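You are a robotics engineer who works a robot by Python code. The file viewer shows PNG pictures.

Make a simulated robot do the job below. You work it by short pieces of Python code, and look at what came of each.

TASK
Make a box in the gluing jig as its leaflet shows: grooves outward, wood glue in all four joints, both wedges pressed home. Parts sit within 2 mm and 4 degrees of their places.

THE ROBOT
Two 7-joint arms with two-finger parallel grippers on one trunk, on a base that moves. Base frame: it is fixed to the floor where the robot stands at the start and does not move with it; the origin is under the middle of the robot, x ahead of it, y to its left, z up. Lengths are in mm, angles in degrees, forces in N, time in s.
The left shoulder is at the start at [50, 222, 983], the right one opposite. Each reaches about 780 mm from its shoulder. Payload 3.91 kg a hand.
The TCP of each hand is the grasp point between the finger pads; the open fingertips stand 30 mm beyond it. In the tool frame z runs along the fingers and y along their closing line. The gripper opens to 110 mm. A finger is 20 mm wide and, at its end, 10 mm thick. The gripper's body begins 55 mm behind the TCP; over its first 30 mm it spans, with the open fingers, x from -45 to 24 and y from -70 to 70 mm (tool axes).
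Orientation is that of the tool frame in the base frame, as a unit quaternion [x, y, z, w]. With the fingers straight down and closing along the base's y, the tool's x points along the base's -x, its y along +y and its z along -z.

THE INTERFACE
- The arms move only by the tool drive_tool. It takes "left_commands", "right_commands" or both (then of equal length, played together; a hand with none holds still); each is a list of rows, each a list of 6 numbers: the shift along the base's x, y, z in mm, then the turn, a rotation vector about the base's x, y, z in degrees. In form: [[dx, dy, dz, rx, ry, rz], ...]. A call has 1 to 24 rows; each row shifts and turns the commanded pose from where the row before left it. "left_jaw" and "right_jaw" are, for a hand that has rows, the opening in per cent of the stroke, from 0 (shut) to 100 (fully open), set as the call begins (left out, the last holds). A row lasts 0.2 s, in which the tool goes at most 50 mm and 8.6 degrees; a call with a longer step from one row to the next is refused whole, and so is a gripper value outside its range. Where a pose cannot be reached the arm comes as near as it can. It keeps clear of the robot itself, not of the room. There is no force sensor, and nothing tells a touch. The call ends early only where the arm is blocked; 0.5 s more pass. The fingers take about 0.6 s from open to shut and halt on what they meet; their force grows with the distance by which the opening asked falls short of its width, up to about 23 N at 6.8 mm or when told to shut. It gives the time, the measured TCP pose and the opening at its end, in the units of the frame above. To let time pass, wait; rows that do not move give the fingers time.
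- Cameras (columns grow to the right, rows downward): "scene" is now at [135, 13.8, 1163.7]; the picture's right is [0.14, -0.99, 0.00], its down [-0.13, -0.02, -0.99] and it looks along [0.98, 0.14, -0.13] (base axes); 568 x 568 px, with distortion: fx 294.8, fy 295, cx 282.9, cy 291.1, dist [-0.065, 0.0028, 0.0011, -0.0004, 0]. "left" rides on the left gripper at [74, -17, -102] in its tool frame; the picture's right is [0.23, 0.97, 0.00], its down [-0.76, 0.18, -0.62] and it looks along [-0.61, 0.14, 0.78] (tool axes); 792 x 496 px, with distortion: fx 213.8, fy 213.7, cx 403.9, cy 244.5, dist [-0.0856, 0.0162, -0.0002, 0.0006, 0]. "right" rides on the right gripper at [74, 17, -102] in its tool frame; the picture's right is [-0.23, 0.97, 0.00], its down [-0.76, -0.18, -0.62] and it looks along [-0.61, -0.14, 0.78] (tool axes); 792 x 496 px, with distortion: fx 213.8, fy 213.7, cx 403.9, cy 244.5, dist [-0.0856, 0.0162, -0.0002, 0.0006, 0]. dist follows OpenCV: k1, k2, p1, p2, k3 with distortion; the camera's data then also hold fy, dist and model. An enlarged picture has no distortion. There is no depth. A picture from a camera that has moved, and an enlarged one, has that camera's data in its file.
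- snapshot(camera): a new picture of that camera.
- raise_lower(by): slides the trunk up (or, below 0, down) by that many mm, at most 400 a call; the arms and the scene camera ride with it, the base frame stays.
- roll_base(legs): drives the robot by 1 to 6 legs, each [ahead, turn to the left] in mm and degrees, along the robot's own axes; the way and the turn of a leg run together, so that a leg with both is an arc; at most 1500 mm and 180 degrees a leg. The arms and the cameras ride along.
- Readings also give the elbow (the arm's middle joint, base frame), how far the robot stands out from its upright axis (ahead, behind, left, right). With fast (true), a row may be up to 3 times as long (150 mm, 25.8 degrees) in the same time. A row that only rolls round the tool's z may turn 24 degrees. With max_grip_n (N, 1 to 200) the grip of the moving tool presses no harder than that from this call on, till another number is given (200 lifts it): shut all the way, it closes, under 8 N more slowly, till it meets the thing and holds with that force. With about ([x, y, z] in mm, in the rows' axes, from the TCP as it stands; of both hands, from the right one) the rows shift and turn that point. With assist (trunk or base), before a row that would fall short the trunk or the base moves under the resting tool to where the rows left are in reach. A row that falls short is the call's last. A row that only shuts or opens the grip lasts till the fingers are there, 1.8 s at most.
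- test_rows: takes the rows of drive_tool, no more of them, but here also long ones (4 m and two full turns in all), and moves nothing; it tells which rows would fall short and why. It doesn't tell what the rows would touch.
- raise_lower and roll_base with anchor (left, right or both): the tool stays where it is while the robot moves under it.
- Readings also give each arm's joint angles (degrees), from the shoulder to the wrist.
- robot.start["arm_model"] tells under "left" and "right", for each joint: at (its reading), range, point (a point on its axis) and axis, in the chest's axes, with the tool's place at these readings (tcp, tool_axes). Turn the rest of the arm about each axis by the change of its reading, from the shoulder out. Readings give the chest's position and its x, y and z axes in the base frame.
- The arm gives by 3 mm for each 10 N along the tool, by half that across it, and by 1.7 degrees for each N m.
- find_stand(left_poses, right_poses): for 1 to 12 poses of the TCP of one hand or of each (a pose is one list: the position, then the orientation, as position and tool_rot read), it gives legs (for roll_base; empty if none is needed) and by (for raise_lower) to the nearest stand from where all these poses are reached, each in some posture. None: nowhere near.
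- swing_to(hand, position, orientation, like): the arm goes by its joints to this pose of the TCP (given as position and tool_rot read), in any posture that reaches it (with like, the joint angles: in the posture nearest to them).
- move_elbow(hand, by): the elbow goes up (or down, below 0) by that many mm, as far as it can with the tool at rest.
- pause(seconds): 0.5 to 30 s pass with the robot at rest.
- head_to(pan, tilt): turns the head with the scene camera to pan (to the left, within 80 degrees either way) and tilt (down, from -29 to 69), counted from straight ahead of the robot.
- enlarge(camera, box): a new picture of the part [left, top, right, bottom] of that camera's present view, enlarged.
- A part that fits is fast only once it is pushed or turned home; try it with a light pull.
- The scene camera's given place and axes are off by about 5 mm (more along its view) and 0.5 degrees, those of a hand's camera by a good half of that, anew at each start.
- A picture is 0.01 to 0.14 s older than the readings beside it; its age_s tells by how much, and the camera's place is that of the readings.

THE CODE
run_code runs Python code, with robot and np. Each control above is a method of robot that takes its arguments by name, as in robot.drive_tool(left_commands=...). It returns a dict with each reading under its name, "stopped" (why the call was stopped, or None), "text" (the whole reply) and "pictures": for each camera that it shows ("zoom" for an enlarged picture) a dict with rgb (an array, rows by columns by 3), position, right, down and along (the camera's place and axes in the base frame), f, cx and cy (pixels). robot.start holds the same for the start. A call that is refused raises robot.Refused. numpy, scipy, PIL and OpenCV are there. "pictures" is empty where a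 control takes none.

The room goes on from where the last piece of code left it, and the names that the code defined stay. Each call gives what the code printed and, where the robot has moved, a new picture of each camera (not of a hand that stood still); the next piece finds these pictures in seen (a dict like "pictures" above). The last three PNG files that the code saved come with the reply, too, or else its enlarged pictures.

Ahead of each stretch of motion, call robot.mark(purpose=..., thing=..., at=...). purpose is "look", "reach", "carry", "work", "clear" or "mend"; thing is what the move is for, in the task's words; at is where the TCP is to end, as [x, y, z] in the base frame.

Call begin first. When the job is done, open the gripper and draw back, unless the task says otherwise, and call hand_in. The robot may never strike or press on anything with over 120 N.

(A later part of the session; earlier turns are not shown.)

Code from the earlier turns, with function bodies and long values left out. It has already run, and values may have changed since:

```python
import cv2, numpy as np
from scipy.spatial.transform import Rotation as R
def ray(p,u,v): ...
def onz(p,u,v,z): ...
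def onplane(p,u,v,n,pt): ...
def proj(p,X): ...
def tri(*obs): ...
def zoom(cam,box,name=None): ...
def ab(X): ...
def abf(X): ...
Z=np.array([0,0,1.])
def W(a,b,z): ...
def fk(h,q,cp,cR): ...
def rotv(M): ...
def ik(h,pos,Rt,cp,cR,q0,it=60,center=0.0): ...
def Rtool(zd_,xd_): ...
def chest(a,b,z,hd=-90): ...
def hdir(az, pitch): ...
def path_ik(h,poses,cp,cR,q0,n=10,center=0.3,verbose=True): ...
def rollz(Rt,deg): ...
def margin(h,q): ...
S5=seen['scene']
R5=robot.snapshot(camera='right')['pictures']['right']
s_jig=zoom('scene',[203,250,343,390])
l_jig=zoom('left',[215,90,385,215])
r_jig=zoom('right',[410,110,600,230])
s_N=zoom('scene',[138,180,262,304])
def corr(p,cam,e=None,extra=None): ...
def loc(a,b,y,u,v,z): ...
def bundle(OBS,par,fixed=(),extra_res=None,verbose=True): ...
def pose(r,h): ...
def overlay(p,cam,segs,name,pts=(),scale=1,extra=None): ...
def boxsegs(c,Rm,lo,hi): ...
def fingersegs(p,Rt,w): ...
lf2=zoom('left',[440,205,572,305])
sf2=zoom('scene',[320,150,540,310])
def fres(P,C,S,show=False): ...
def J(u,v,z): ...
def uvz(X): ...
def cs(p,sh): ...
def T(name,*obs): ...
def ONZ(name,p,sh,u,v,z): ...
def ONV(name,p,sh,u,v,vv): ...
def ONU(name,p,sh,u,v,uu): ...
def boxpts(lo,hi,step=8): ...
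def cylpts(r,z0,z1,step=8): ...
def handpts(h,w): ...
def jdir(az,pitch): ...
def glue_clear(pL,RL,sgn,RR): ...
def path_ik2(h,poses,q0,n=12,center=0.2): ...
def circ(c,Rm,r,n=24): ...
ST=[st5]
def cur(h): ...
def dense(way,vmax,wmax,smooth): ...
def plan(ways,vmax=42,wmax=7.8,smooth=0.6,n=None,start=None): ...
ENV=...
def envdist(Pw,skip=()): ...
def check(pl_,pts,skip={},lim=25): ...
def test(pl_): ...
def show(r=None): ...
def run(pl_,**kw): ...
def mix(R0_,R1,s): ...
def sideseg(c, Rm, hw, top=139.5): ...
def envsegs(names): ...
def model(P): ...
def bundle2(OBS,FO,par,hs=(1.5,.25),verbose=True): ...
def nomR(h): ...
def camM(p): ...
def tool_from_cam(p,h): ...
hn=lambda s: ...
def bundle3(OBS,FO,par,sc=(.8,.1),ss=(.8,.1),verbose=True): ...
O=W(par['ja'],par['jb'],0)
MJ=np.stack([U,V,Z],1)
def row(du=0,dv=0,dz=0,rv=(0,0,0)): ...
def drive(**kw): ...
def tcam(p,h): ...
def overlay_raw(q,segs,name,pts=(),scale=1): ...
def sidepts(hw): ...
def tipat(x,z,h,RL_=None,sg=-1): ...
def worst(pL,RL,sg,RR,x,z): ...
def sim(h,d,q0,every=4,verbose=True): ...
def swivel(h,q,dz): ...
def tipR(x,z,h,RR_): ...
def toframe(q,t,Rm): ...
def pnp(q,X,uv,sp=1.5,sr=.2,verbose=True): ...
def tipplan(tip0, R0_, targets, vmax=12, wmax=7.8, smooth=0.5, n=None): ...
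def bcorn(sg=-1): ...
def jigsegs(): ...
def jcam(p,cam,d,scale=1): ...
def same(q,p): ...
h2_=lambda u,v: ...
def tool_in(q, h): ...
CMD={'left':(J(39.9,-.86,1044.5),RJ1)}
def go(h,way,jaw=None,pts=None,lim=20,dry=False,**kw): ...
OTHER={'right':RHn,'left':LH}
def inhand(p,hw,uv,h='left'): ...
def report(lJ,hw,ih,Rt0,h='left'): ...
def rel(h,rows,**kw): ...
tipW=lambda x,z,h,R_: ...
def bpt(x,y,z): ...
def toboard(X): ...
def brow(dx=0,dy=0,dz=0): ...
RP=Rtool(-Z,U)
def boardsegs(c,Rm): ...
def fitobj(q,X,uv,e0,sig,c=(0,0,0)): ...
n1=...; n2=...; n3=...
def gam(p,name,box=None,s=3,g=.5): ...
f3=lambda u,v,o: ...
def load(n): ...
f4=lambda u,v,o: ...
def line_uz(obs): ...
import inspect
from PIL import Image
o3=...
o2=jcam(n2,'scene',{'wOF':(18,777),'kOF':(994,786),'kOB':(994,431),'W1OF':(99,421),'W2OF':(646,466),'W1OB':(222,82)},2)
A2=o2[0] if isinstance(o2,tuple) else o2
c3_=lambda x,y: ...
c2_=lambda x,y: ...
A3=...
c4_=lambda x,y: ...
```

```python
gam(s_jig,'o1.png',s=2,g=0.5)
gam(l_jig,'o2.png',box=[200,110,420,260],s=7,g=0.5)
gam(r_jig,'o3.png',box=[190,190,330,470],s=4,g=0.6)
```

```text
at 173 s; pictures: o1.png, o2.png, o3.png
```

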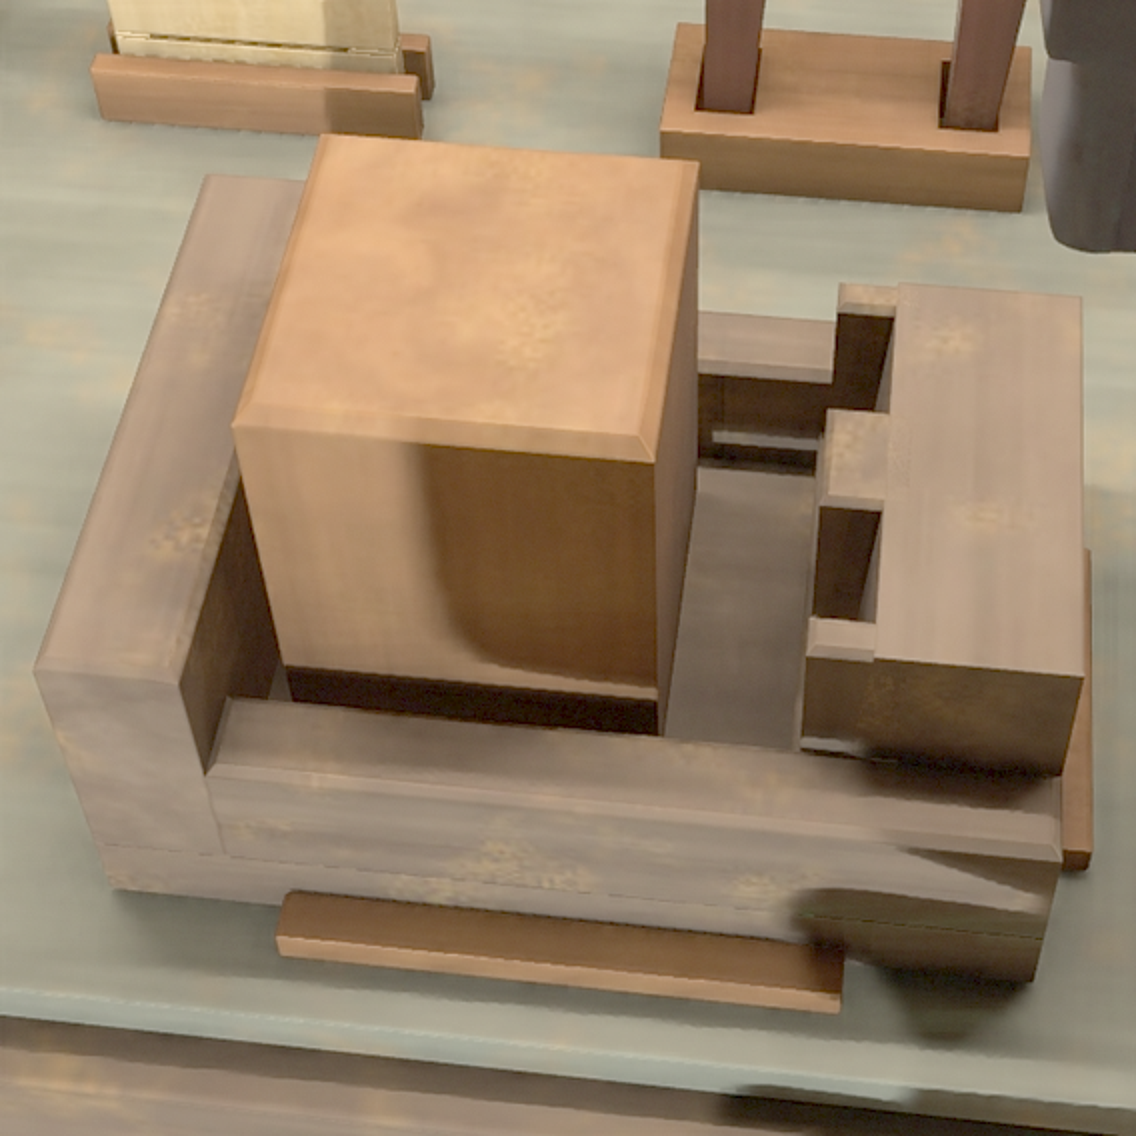

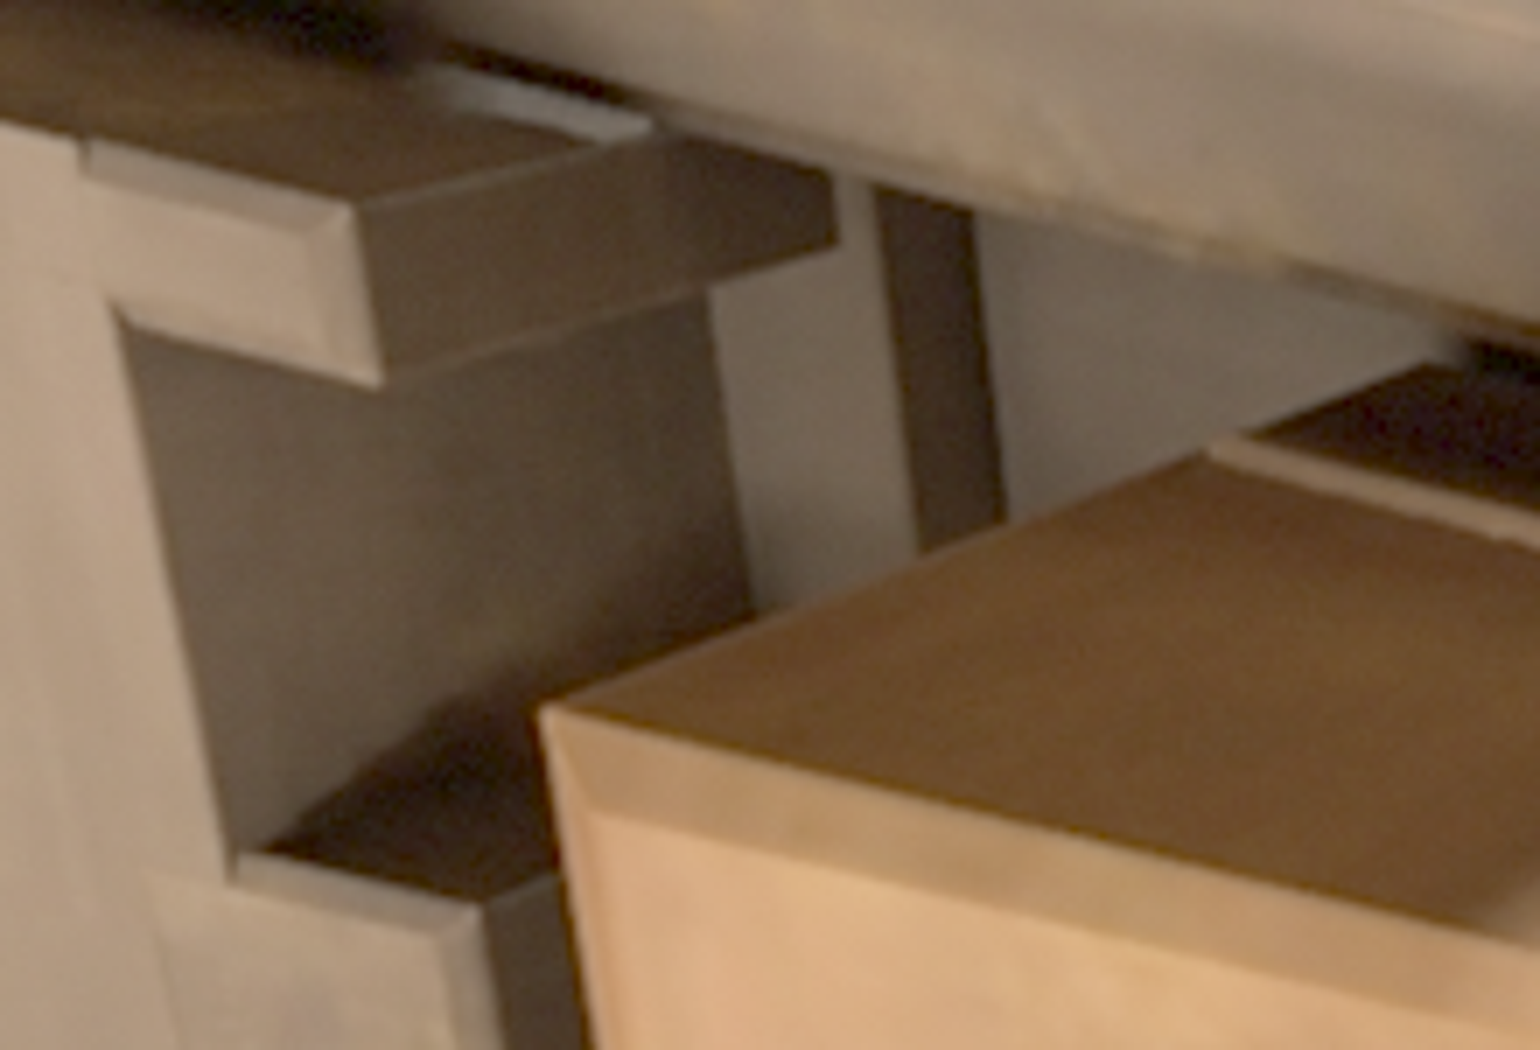

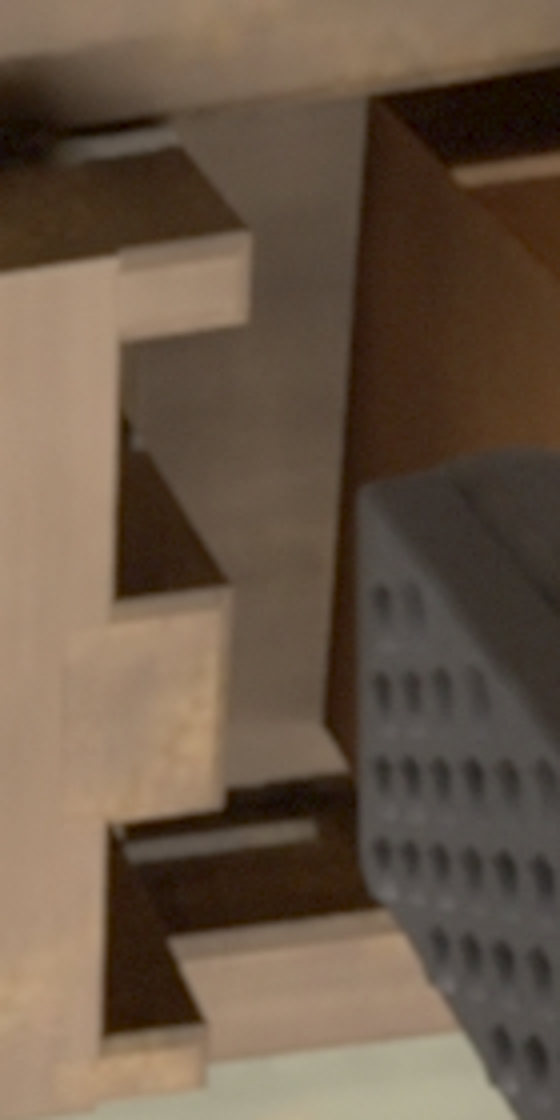

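```python
am=robot.start['arm_model']['right']
print({k:(v if k!='joints' else '') for k,v in am.items()} if isinstance(am,dict) else am)
r=robot.test_rows(right_commands=[row(0,0,-5),row(0,0,-5),row(0,0,-5)])
print(r['text'])
print(ST['text'][:1500])
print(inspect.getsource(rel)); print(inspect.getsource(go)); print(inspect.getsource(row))
```

```text
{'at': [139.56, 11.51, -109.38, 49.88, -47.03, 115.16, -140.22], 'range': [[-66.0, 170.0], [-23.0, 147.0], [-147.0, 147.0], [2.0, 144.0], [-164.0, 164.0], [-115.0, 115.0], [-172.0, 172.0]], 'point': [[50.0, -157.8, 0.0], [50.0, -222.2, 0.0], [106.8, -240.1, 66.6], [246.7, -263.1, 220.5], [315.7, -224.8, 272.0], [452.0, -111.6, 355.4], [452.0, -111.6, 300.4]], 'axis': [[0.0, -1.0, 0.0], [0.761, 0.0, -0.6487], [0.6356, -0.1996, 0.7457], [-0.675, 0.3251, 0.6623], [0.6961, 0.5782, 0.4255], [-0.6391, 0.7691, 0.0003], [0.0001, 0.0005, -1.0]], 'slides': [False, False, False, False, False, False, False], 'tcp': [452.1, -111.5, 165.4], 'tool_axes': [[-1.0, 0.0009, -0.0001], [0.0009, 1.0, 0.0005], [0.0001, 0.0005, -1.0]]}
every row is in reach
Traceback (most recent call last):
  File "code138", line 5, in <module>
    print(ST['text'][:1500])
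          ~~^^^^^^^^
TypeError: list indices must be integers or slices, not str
at 173 s; pictures: scene
```

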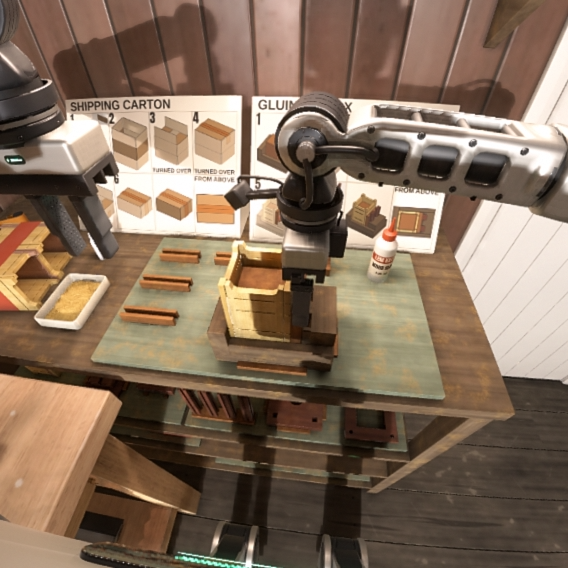

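```python
for r in ST[-8:]:
    Rm=R.from_quat(r['right_tool_rot']).as_matrix()
    print(r['t'],np.round(uvz(np.array(r['right_position'])),1),np.round(MJ.T@Rm[:,2],4),np.round(MJ.T@Rm[:,0],4),r['right_gripper_width'],r['right_joint angles'],r['stopped'])
print(ST[-1]['text'])
print(np.round(MJ.T@CMD['right'][1],4))
```

```text
154.2 [-174.8 -128.1 1140.8] [ 0.78 -0.47 -0.42] [0.6  0.75 0.27] 38.9 [65.3, 50.9, -54.6, 105.6, -87.9, 44.8, -86.7] None
158.2 [-198.9 -156.2  948.5] [ 0.9  -0.42 -0.14] [ 0.13 -0.06  0.99] 38.9 [34.2, 37.6, -41.9, 76.5, -48.7, 42.5, -87.3] None
160.8 [-198.8 -156.4  946.5] [ 0.9  -0.42 -0.14] [ 0.13 -0.06  0.99] 38.9 [34.2, 37.2, -41.9, 75.8, -48.7, 42.8, -87.8] None
161.5 [-198.9 -156.2  946.6] [ 0.9  -0.42 -0.14] [ 0.13 -0.06  0.99] 38.9 [34.2, 37.2, -41.8, 75.8, -48.7, 42.8, -87.8] None
166.9 [-195.7    5.  1000.9] [-0.01  0.   -1.  ] [ 1.   -0.   -0.01] 109.8 [77.0, 38.4, -77.1, 113.3, -97.4, 98.6, -16.2] None
167.8 [-195.7    5.  1000.8] [-0.01  0.   -1.  ] [ 1.   -0.   -0.01] 86.8 [77.0, 38.4, -77.1, 113.3, -97.4, 98.6, -16.2] None
170.3 [ -59.9   -0.7 1085.5] [-0.01  0.   -1.  ] [ 1.   -0.   -0.01] 86.8 [96.8, 13.2, -84.2, 95.1, -82.5, 96.9, -6.7] None
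173.1 [ -59.1   -1.4 1023.3] [ 0.01  0.01 -1.  ] [1.   0.   0.01] 86.8 [90.4, 13.8, -88.8, 96.3, -88.7, 90.8, -7.0] None
t: 173.1
left_position: [1054.6, 267.6, 1134.9]
left_tool_rot: [0.622, 0.783, 0.003, 0.003]
left_gripper_width: 30.9
left_joint angles: [119.7, 63.1, -98.4, 121.9, 110.8, -98.6, 58.6]
left_elbow: [1243.3, 477.8, 1273.3]
right_position: [841.0, 158.8, 1023.3]
right_tool_rot: [0.993, 0.117, 0.004, -0.006]
right_gripper_width: 86.8
right_joint angles: [90.4, 13.8, -88.8, 96.3, -88.7, 90.8, -7.0]
right_elbow: [551.0, 140.7, 1204.6]
right joints allow a turn about the tool's z of: [180.0, -160.0]
trunk travel left (down, up): [-445.0, 37.0]
robot x, y, heading: [737.1, 542.4, -76.2]
stands out: [458.0, 293.0, 542.0, 325.0]
chest position: [734.3, 543.8, 1202.5]
chest axes: [[0.24, -0.9708, 0.0007], [0.9708, 0.24, 0.0001], [-0.0002, 0.0007, 1.0]]
head pan, tilt: [6.1, 48.0]
[[ 1.   -0.    0.01]
 [ 0.   -1.   -0.  ]
 [ 0.01  0.   -1.  ]]
at 173 s; pictures: none, as the robot has not moved
```

```python
gam(lf2,'o1.png',s=2,g=1.0)
t4=zoom('right',[600,40,792,300]); gam(t4,'o2.png',s=2,g=1.0)
gam(sf2,'o3.png',s=2,g=1.0)
```

```text
at 173 s; pictures: o1.png, o2.png, o3.png
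```

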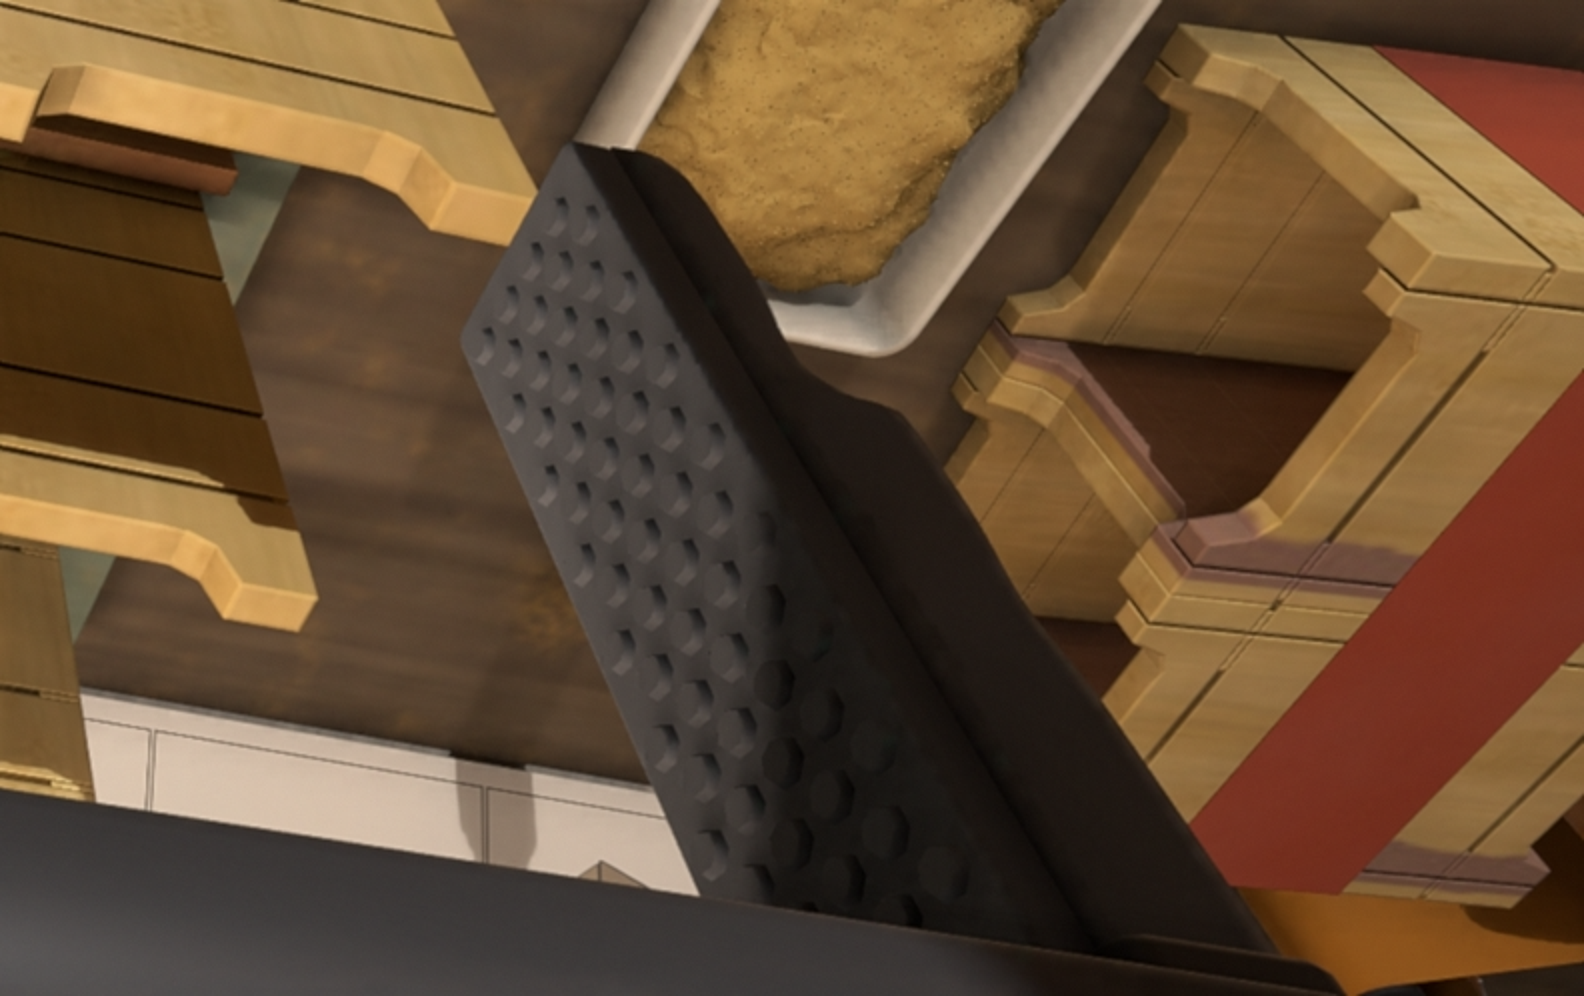

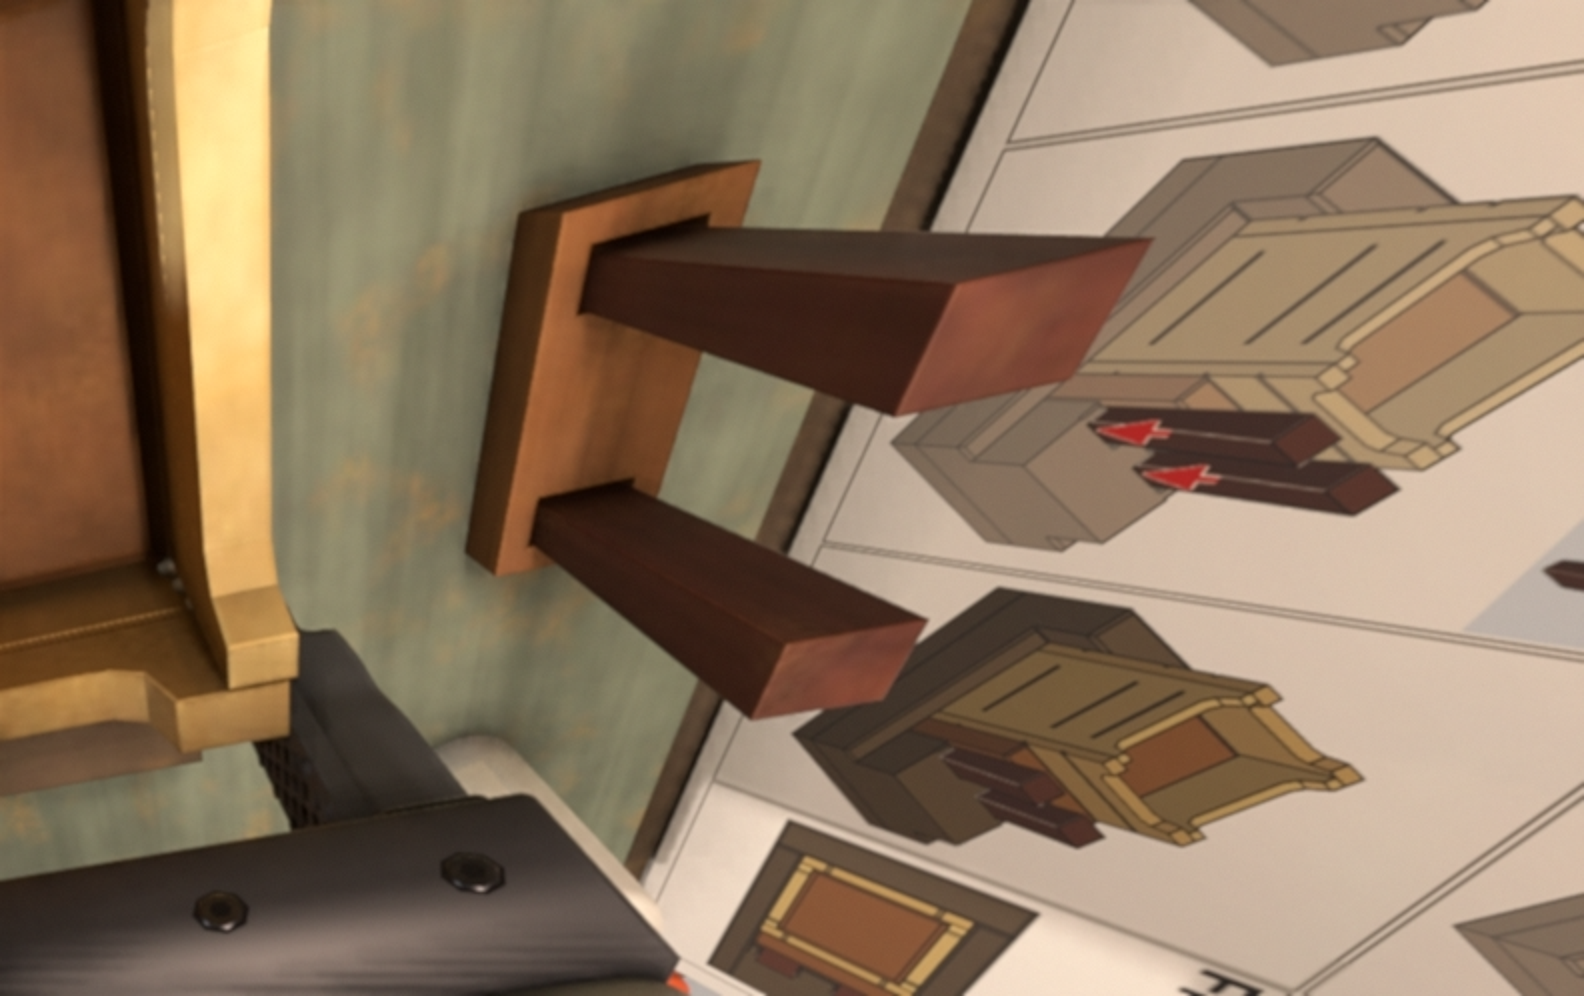

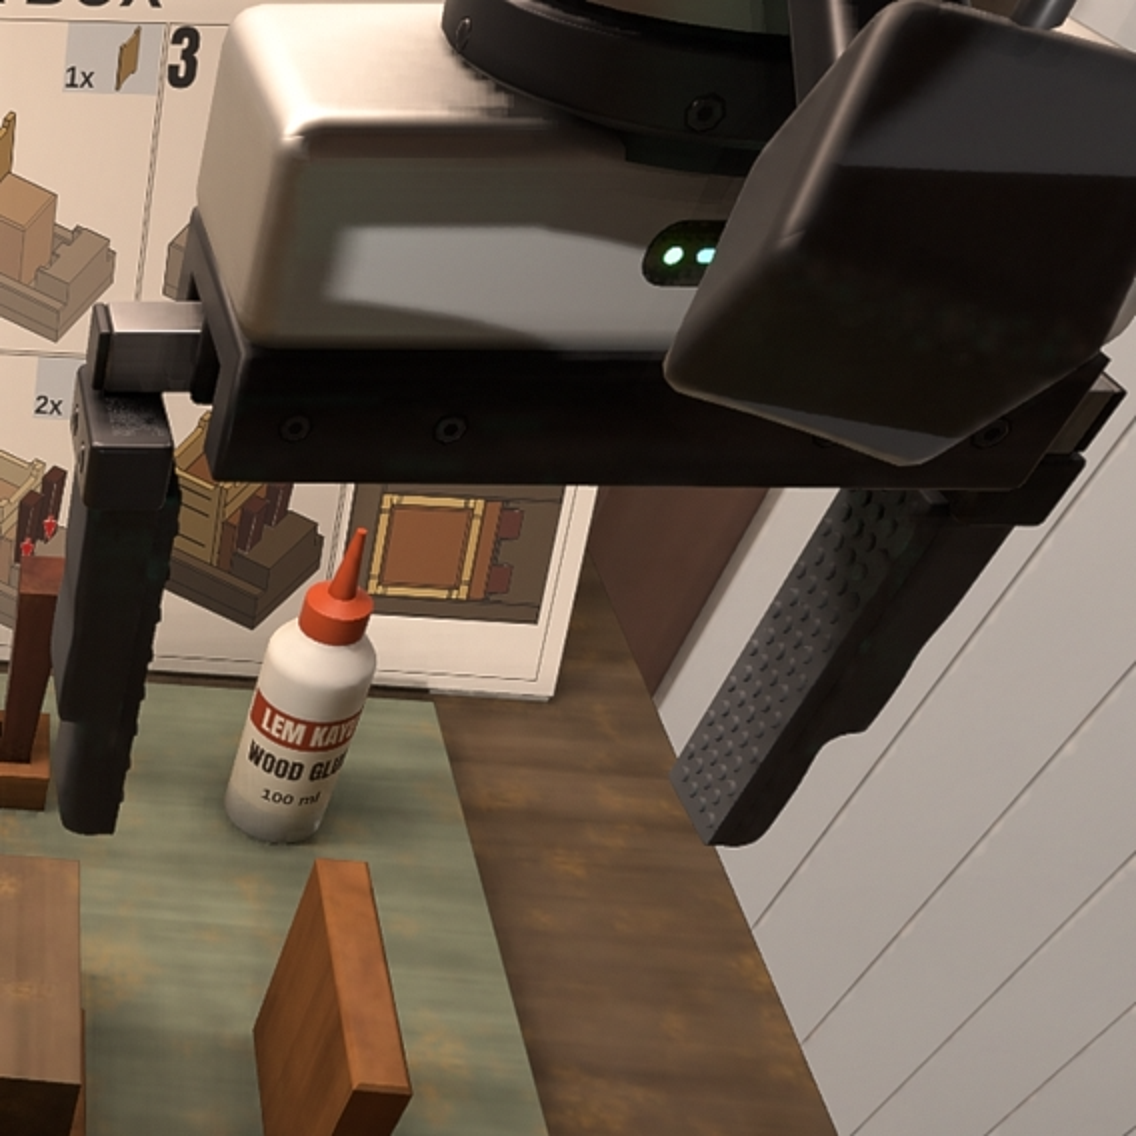

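```python
t5=zoom('right',[640,70,792,180]); Image.fromarray(np.rot90(t5['rgb']).copy()).resize((996,1584),Image.LANCZOS).save('o1.png')
t6=zoom('right',[610,180,750,270]); Image.fromarray(np.rot90(t6['rgb']).copy()).resize((996,1584),Image.LANCZOS).save('o2.png')
t7=zoom('scene',[340,185,410,255]); gam(t7,'o3.png',s=2,g=0.8)
print(t5['f'],t6['f'])
```

```text
845.3 1033.8
at 173 s; pictures: o1.png, o2.png, o3.png
```

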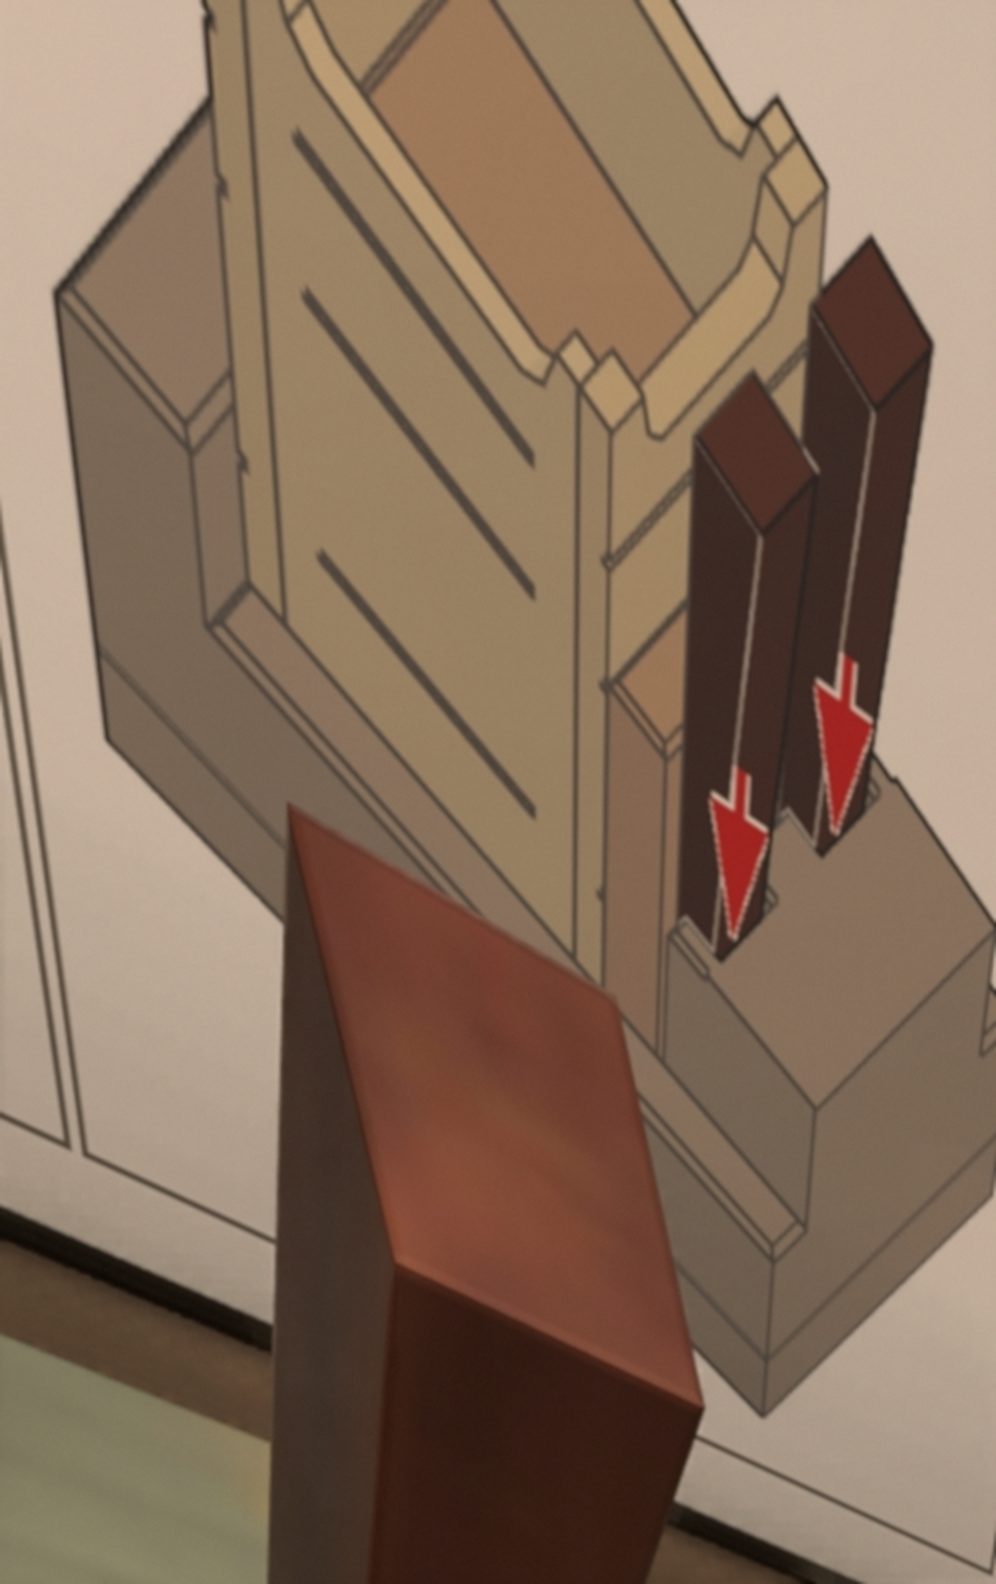

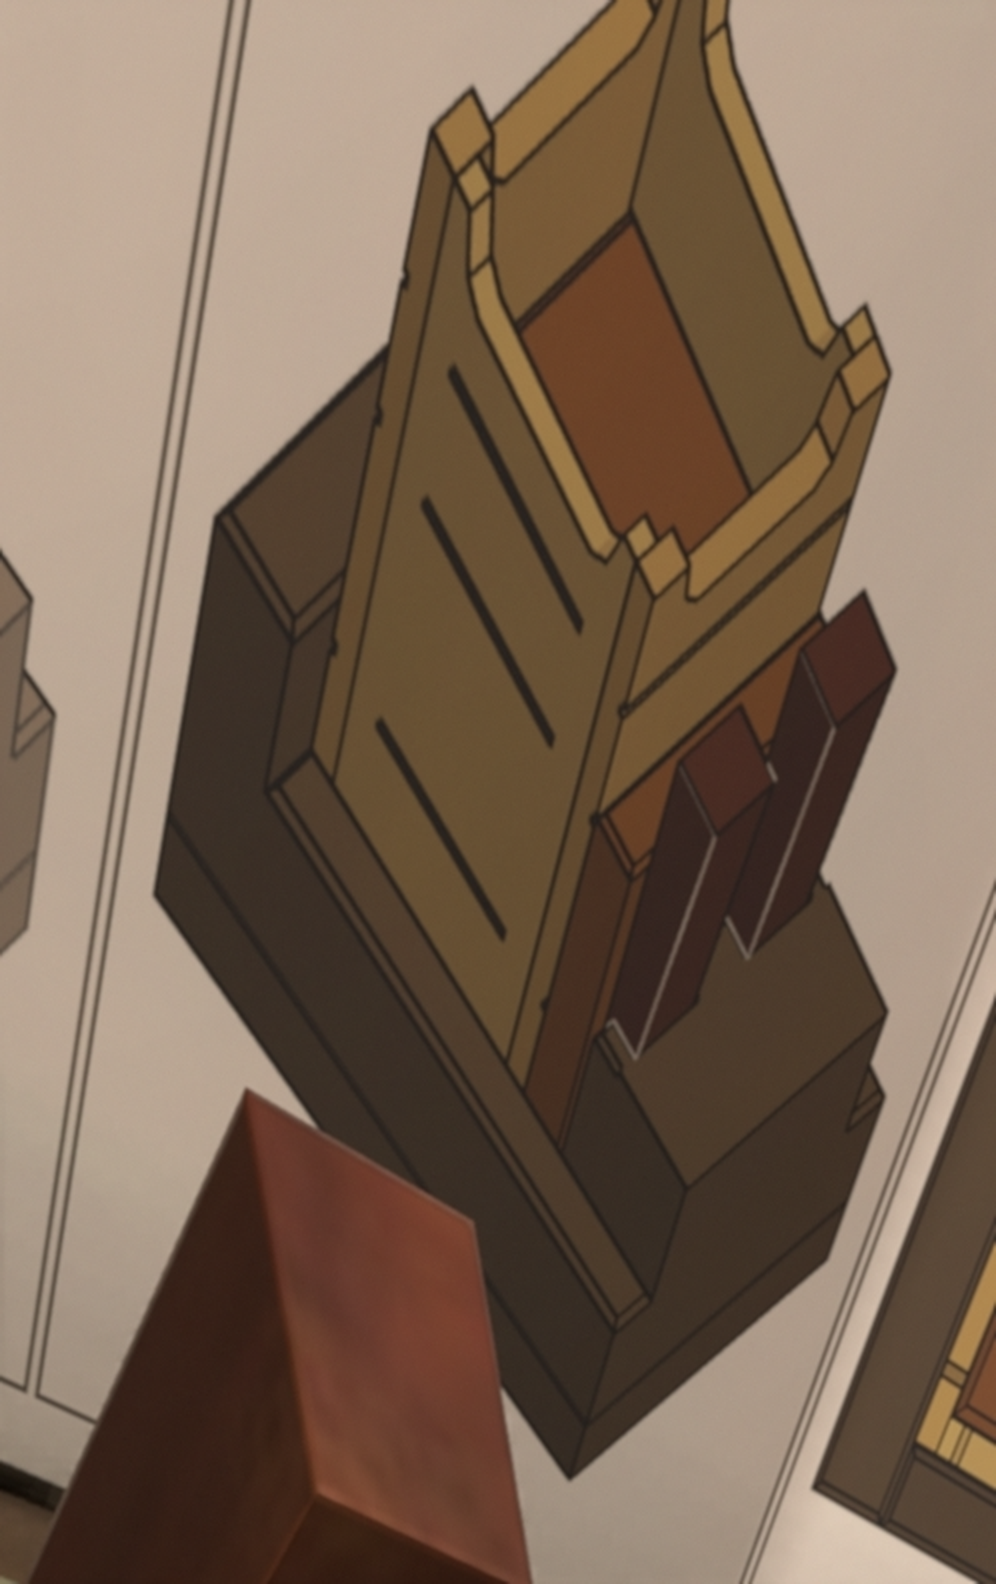

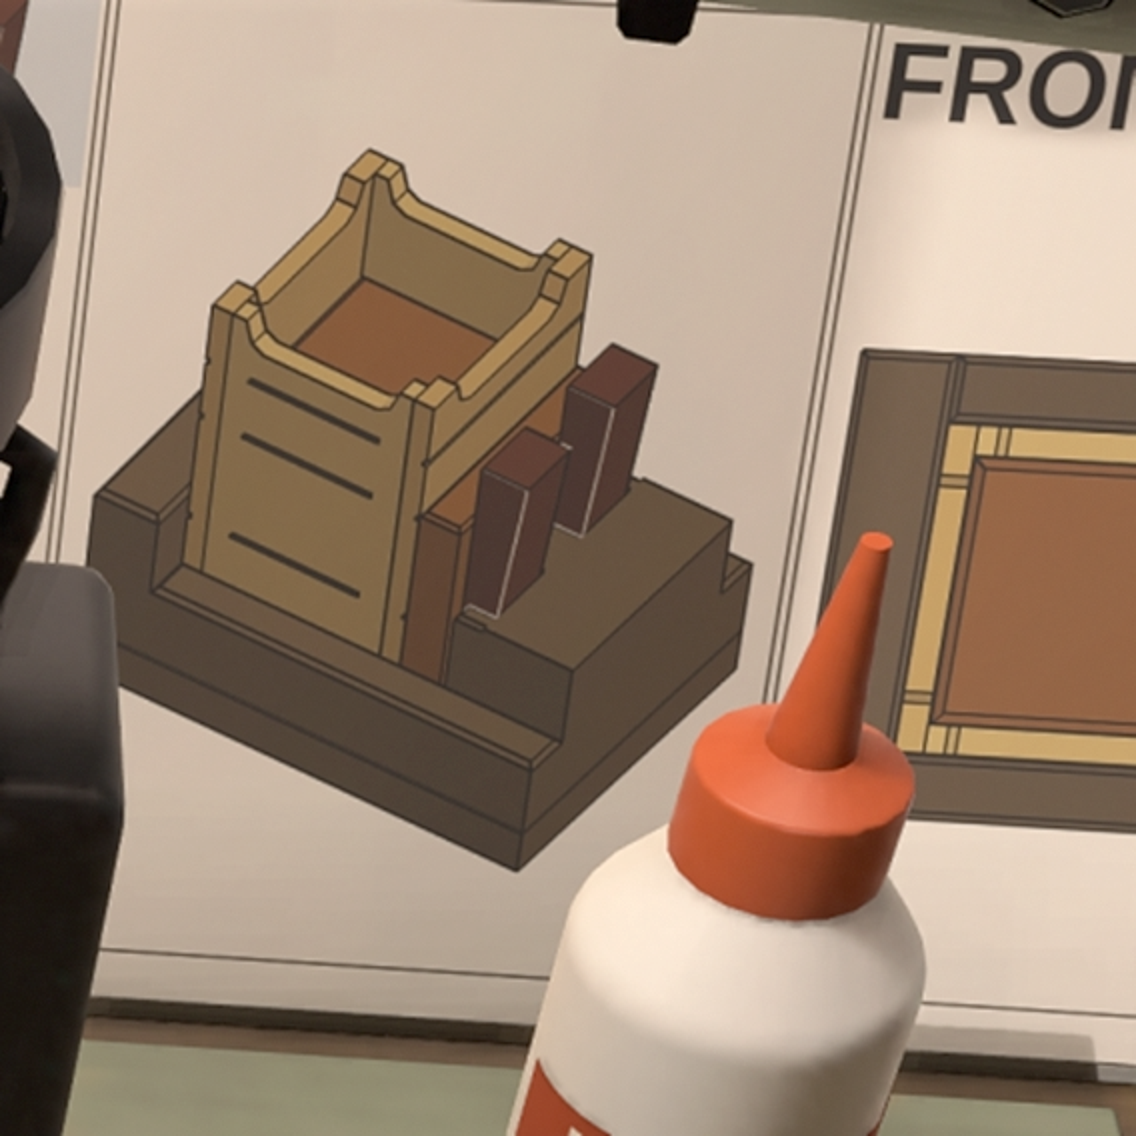

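```python
PP=[((44.2,44,1051.3),(214,305)),((-44,44,1051.3),(434,408)),((-44,-44,1051.3),(592,256)),((44.2,-44,1051.3),(371,150)),((-109.7,44.6,971.5),(573,669)),((-109.7,-44.6,971.5),(732,521)),((-109.7,61.9,894.1),(516,870)),((-109.7,-61.9,894.1),(737,667)),((70,61.9,969.6),(95,494)),((-109.7,61.9,911.7),(521,832))]
from scipy.optimize import least_squares
Xs=(np.array([p[0] for p in PP])-[0,0,980])/100; us=(np.array([p[1] for p in PP],float)-450)/300
def pj(P,X):
    h=np.c_[X,np.ones(len(X))]@np.r_[P,1].reshape(3,4).T; return h[:,:2]/h[:,2:]
s=least_squares(lambda P:(pj(P,Xs)-us).ravel(),np.r_[-1,0,0,0,0,1,-1,0,0,0,0]); P=s.x; print('res px',np.round(s.fun*300,1))
def solve(uv,fix):
    free=[i for i in range(3) if i not in fix]
    def mk(a):
        X=np.zeros(3)
        for i,v in fix.items(): X[i]=v
        X[free]=a; return X
    s=least_squares(lambda a:pj(P,((mk(a)-[0,0,980])/100)[None])[0]-(np.array(uv)-450)/300,[[0,0,1000][i] for i in free]); return np.round(mk(s.x),1),round(float(np.linalg.norm(s.fun))*300,1)
print('board inner',solve((424,517),{0:-44,1:44}),'outer',solve((459,533),{0:-60,1:44}))
print('groove2',solve((419,518),{0:-44,1:44}),'groove1',solve((425,463),{0:-44,1:44}))
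print('wedge inner front',solve((482,468),{0:-60}),solve((482,468),{0:-60,1:36}))
print('wedge inner back',solve((521,429),{0:-60}),solve((521,429),{0:-60,1:12}))
print('wedge outer front',solve((526,489),{1:36}),'outer back',solve((564,451),{1:12}))
print('w2',solve((569,386),{0:-60}),solve((612,406),{1:-12}),solve((657,366),{1:-36}),solve((613,344),{0:-60}))
print('wedge at block',solve((499,617),{2:971.5}),solve((583,536),{2:971.5}))
```

```text
res px [-0.5 -0.6  0.5  0.6  1.3  0.3 -0.7  0.4 -1.7  0.1 -0.1 -1.5  0.3  0.6 -0.2  0.6  0.4 -0.2  0.7 -0.4]
board inner (array([ -44. ,   44. , 1004.6]), 3.9) outer (array([ -60. ,   44. , 1005.4]), 1.2)
groove2 (array([ -44. ,   44. , 1003.8]), 0.9) groove1 (array([ -44. ,   44. , 1027.7]), 2.2)
wedge inner front (array([ -60. ,   35.6, 1027.6]), 0.0) (array([ -60. ,   36. , 1027.9]), 0.6)
wedge inner back (array([ -60. ,   14. , 1028.5]), 0.0) (array([ -60. ,   12. , 1026.9]), 3.1)
wedge outer front (array([ -77.9,   36. , 1027.9]), 0.0) outer back (array([ -76.1,   12. , 1025.8]), 0.0)
w2 (array([ -60. ,  -12.9, 1027.2]), 0.0) (array([ -77.7,  -12. , 1028.2]), 0.0) (array([ -78.3,  -36. , 1028. ]), 0.0) (array([ -60. ,  -37.1, 1027.3]), 0.0)
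wedge at block (array([-75.1,  37.3, 971.5]), 0.0) (array([-74.6, -10.5, 971.5]), 0.0)
at 173 s; pictures: none, as the robot has not moved
```

```python
robot.mark(purpose='work',thing='press board',at=np.round(J(-60,0,1018)).tolist())
r=rel('right',[row(0,0,-2),row(0,0,-2),row(0,0,-2),row(0,0,0)]); show()
t8=zoom('scene',[270,270,350,350]); gam(t8,'o2.png',s=2,g=0.5)
```

```text
t 174.0 stopped None chest z 1202.6
left [ 173.8   55.7 1135.3] z [0.007, -0.002, -1.0] x [0.004, 1.0, -0.002] w 30.9 q [119.7, 63.1, -98.4, 121.9, 110.8, -98.6, 58.6] elb [ 407.6  220.4 1276.4]
right [ -59.1   -1.1 1019.6] z [0.009, 0.005, -1.0] x [1.0, 0.002, 0.009] w 86.8 q [90.1, 13.8, -89.1, 96.5, -89.4, 90.4, -6.8] elb [-342.8   53.4 1203.9]
at 174 s; pictures: scene, right, o2.png
```

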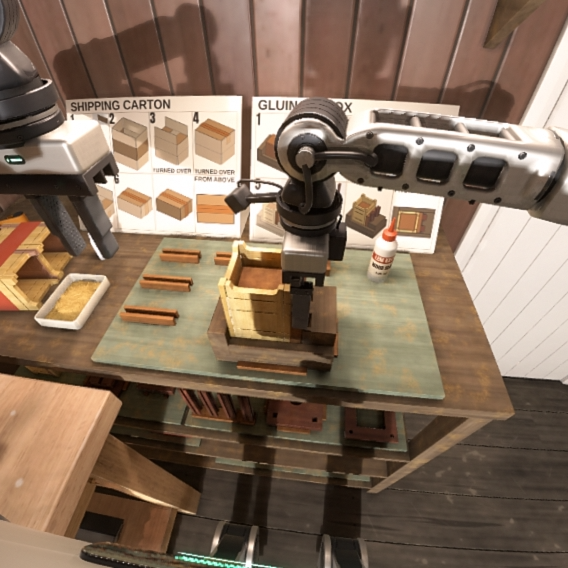

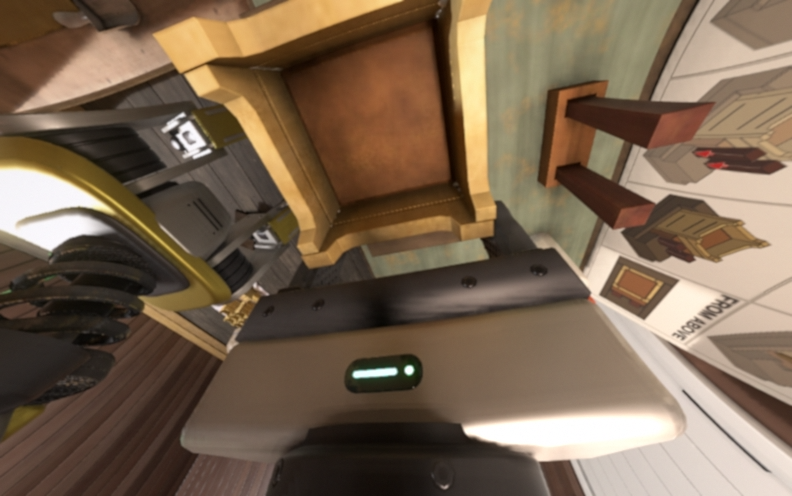

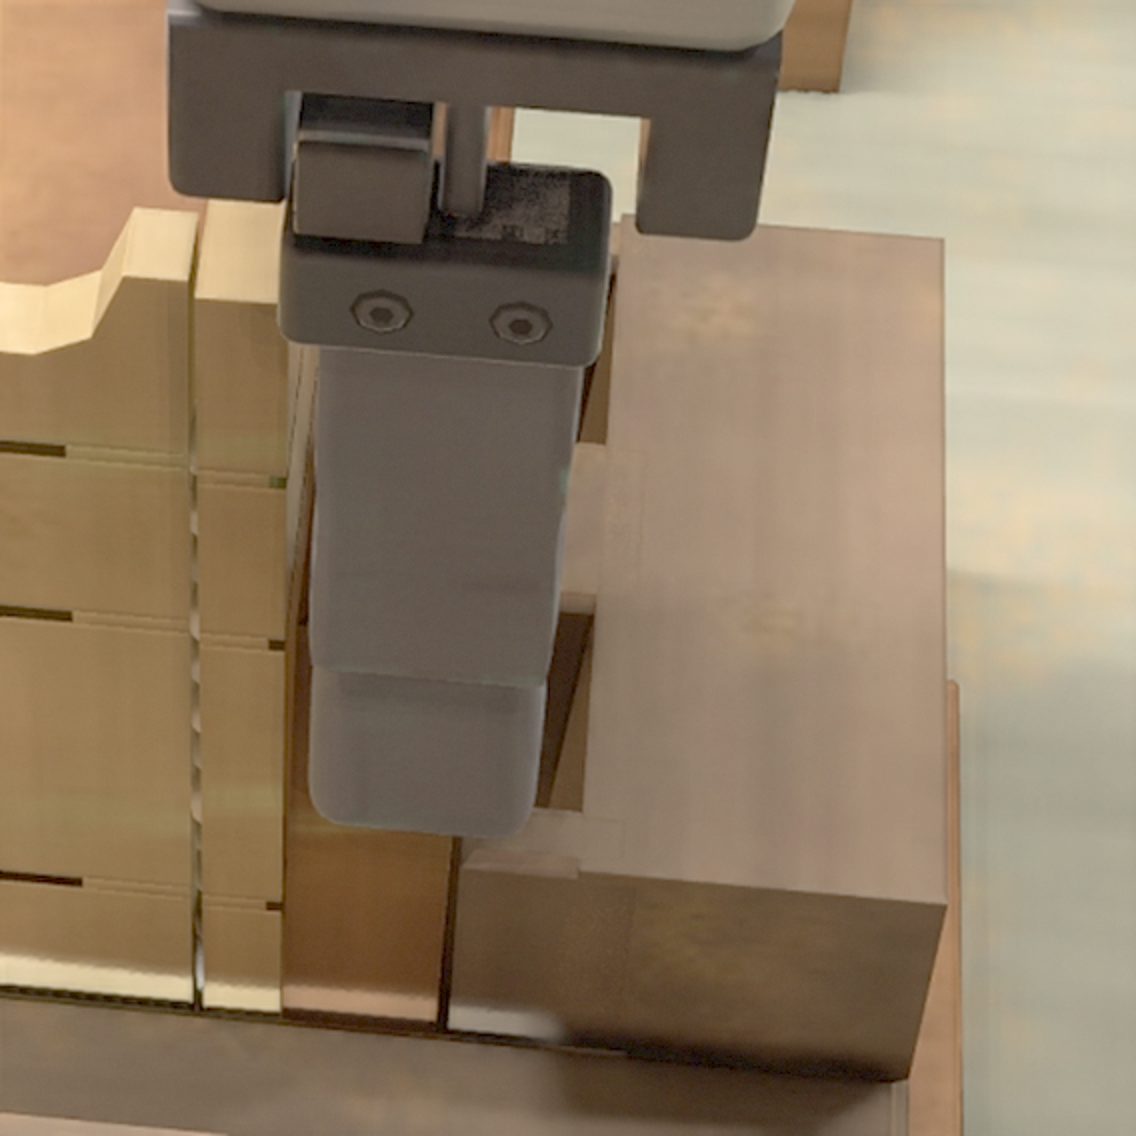

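```python
ENV['board']=([-61,-44.5,911],[-45,44.5,1006.5])
print(np.round(MJ.T@RP,4), np.round(uvz(CMD['right'][0]),1))
c=toframe(corr(t4,'right'),O,MJ)
```

```text
[[ 1.  0.  0.]
 [-0. -1.  0.]
 [ 0.  0. -1.]] [ -59.7    0.3 1008.3]
at 174 s; pictures: none, as the robot has not moved
```

```python
def s2(x,y): return ((x+.5)/2-.5,(y+.5)/2-.5)
for nm,pts in dict(w1=[(953,284),(1153,238),(1072,378),(897,416)],w2=[(783,645),(927,619),(884,696),(752,719)]).items():
    print(nm,[np.round(onplane(c,*s2(*p),[0,0,1],[0,0,998.2]),1).tolist() for p in pts])
print('foot w1',[np.round(onplane(c,*s2(*p),[0,0,1],[0,0,915]),1).tolist() for p in [(597,250),(583,311),(708,228)]])
print('foot w2',[np.round(onplane(c,*s2(*p),[0,0,1],[0,0,915]),1).tolist() for p in [(541,503),(534,541),(632,488)]])
print('holder',[np.round(onplane(c,*s2(*p),[0,0,1],[0,0,914.5]),1).tolist() for p in [(562,211),(497,574),(761,160)]])
print('W2OB',np.round(onplane(c,*s2(290,733),[0,0,1],[0,0,1051.3]),1), tool_in(c,'right')[0])
p0=CMD['right'][0]+9*Z
way=[(J(-60.5,0.3,1050),RP,30),(J(-72,-40,1072),RP),(J(-95,-150,1062),RP),(J(-95.5,-165.5,1042),RP,25)]
pp=plan({'right':way},start={'right':(p0,CMD['right'][1])})
check(pp,{'right':handpts('right',100),'left':OTHER['left']},lim=25); print(np.round([uvz(p) for p in pp['right']['p']],1))
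```

```text
w1 [[-26.4, -153.7, 998.2], [-26.5, -178.1, 998.2], [-44.8, -178.5, 998.2], [-44.8, -154.7, 998.2]]
w2 [[-87.0, -153.8, 998.2], [-86.8, -178.1, 998.2], [-104.6, -178.6, 998.2], [-105.0, -154.6, 998.2]]
foot w1 [[-25.1, -153.6, 915.0], [-37.6, -153.4, 915.0], [-26.5, -177.4, 915.0]]
foot w2 [[-85.1, -153.4, 915.0], [-96.4, -153.8, 915.0], [-86.4, -177.3, 915.0]]
holder [[-15.5, -144.2, 914.5], [-105.0, -145.3, 914.5], [-15.9, -184.9, 914.5]]
W2OB [ -46.5  -43.6 1051.3] [ -60.7    -1.55 1022.67]
right 9 rows, max 38.0 0.2 {'core': (19.7, 2), 'block': (15.8, 0), 'NB': (13.9, 0), 'NF': (14.2, 0), 'W2': (5.9, 2), 'board': (3.7, 2)}
hands [84, 81, 71, 71, 94, 128, 163, 190, 198, 199]
[[ -59.7    0.3 1017.3]
 [ -59.8    0.3 1020.4]
 [ -60.8   -1.8 1036.7]
 [ -65.9  -19.2 1058.4]
 [ -74.3  -52.1 1068.5]
 [ -82.3  -89.3 1067.5]
 [ -89.9 -125.9 1063.5]
 [ -94.6 -153.4 1053.9]
 [ -95.4 -163.9 1044. ]
 [ -95.5 -165.5 1042. ]]
at 174 s; pictures: none, as the robot has not moved
```

```python
robot.mark(purpose='clear',thing='press board',at=np.round(J(-68,0,1048)).tolist())
r=rel('right',[row(0,0,4.5),row(0,0,4.5)]); show()
r=rel('right',[row(0,0,0)],right_jaw=90); show()
robot.mark(purpose='reach',thing='first wedge',at=np.round(J(-95.5,-165.5,1009)).tolist())
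way=[(J(-68,0.3,1046),RP,30),(J(-82,-45,1068),RP),(J(-95,-150,1062),RP),(J(-95.5,-164.8,1040),RP,25),(J(-95.5,-164.8,1007.7),RP,20)]
r=go('right',way,pts=handpts('right',99))
g_r=zoom('right',[280,150,560,330]); gam(g_r,'o1.png',s=2,g=0.7)
g_s=zoom('scene',[205,230,355,380]); gam(g_s,'o2.png',s=2,g=0.6)
```

```text
t 174.7 stopped None chest z 1203.6
left [ 174.    54.8 1135. ] z [0.008, -0.001, -1.0] x [0.004, 1.0, -0.001] w 30.9 q [119.7, 63.0, -98.3, 121.8, 110.9, -98.7, 58.5] elb [ 404.7  219.2 1276.8]
right [ -58.6   -1.1 1019.6] z [0.005, 0.006, -1.0] x [1.0, 0.002, 0.005] w 86.8 q [90.3, 13.6, -89.2, 96.6, -89.3, 90.7, -6.5] elb [-343.1   48.  1205.7]
t 175.3 stopped None chest z 1203.9
left [ 174.5   54.8 1134.9] z [0.008, -0.001, -1.0] x [0.004, 1.0, -0.001] w 30.9 q [119.7, 63.0, -98.4, 121.8, 110.8, -98.7, 58.6] elb [ 404.7  219.2 1276.8]
right [ -58.7   -0.6 1020.7] z [0.005, 0.005, -1.0] x [1.0, -0.0, 0.005] w 99.1 q [90.4, 13.6, -89.1, 96.5, -89.2, 90.8, -6.5] elb [-341.4   50.4 1207. ]
right 10 rows, max 40.9 0.2 {'core': (19.6, 0), 'block': (15.6, 0), 'NB': (13.7, 0), 'NF': (14.0, 0), 'W2': (6.2, 0), 'board': (2.0, 2)}
hands [83, 81, 75, 83, 111, 146, 179, 196, 202, 205, 205]
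right end [ 89.   4. -90.  50. -91.  90. -43.] elbow [-292.5   46.  1198.8] margin 20 min|j6| 90 err 0.0 step 12
t 177.6 stopped None chest z 1203.9
left [ 174.4   54.9 1134.9] z [0.008, -0.001, -1.0] x [0.004, 1.0, -0.001] w 30.9 q [119.7, 63.0, -98.3, 121.9, 110.8, -98.7, 58.6] elb [ 406.6  217.6 1275.1]
right [ -95.3 -163.5 1010.1] z [-0.002, 0.004, -1.0] x [1.0, -0.006, -0.002] w 99.1 q [89.4, 3.8, -89.6, 50.2, -90.6, 90.2, -42.8] elb [-293.    46.8 1199.6]
target [ -95.5 -164.8 1007.7]
at 178 s; pictures: scene, right, o1.png, o2.png
```

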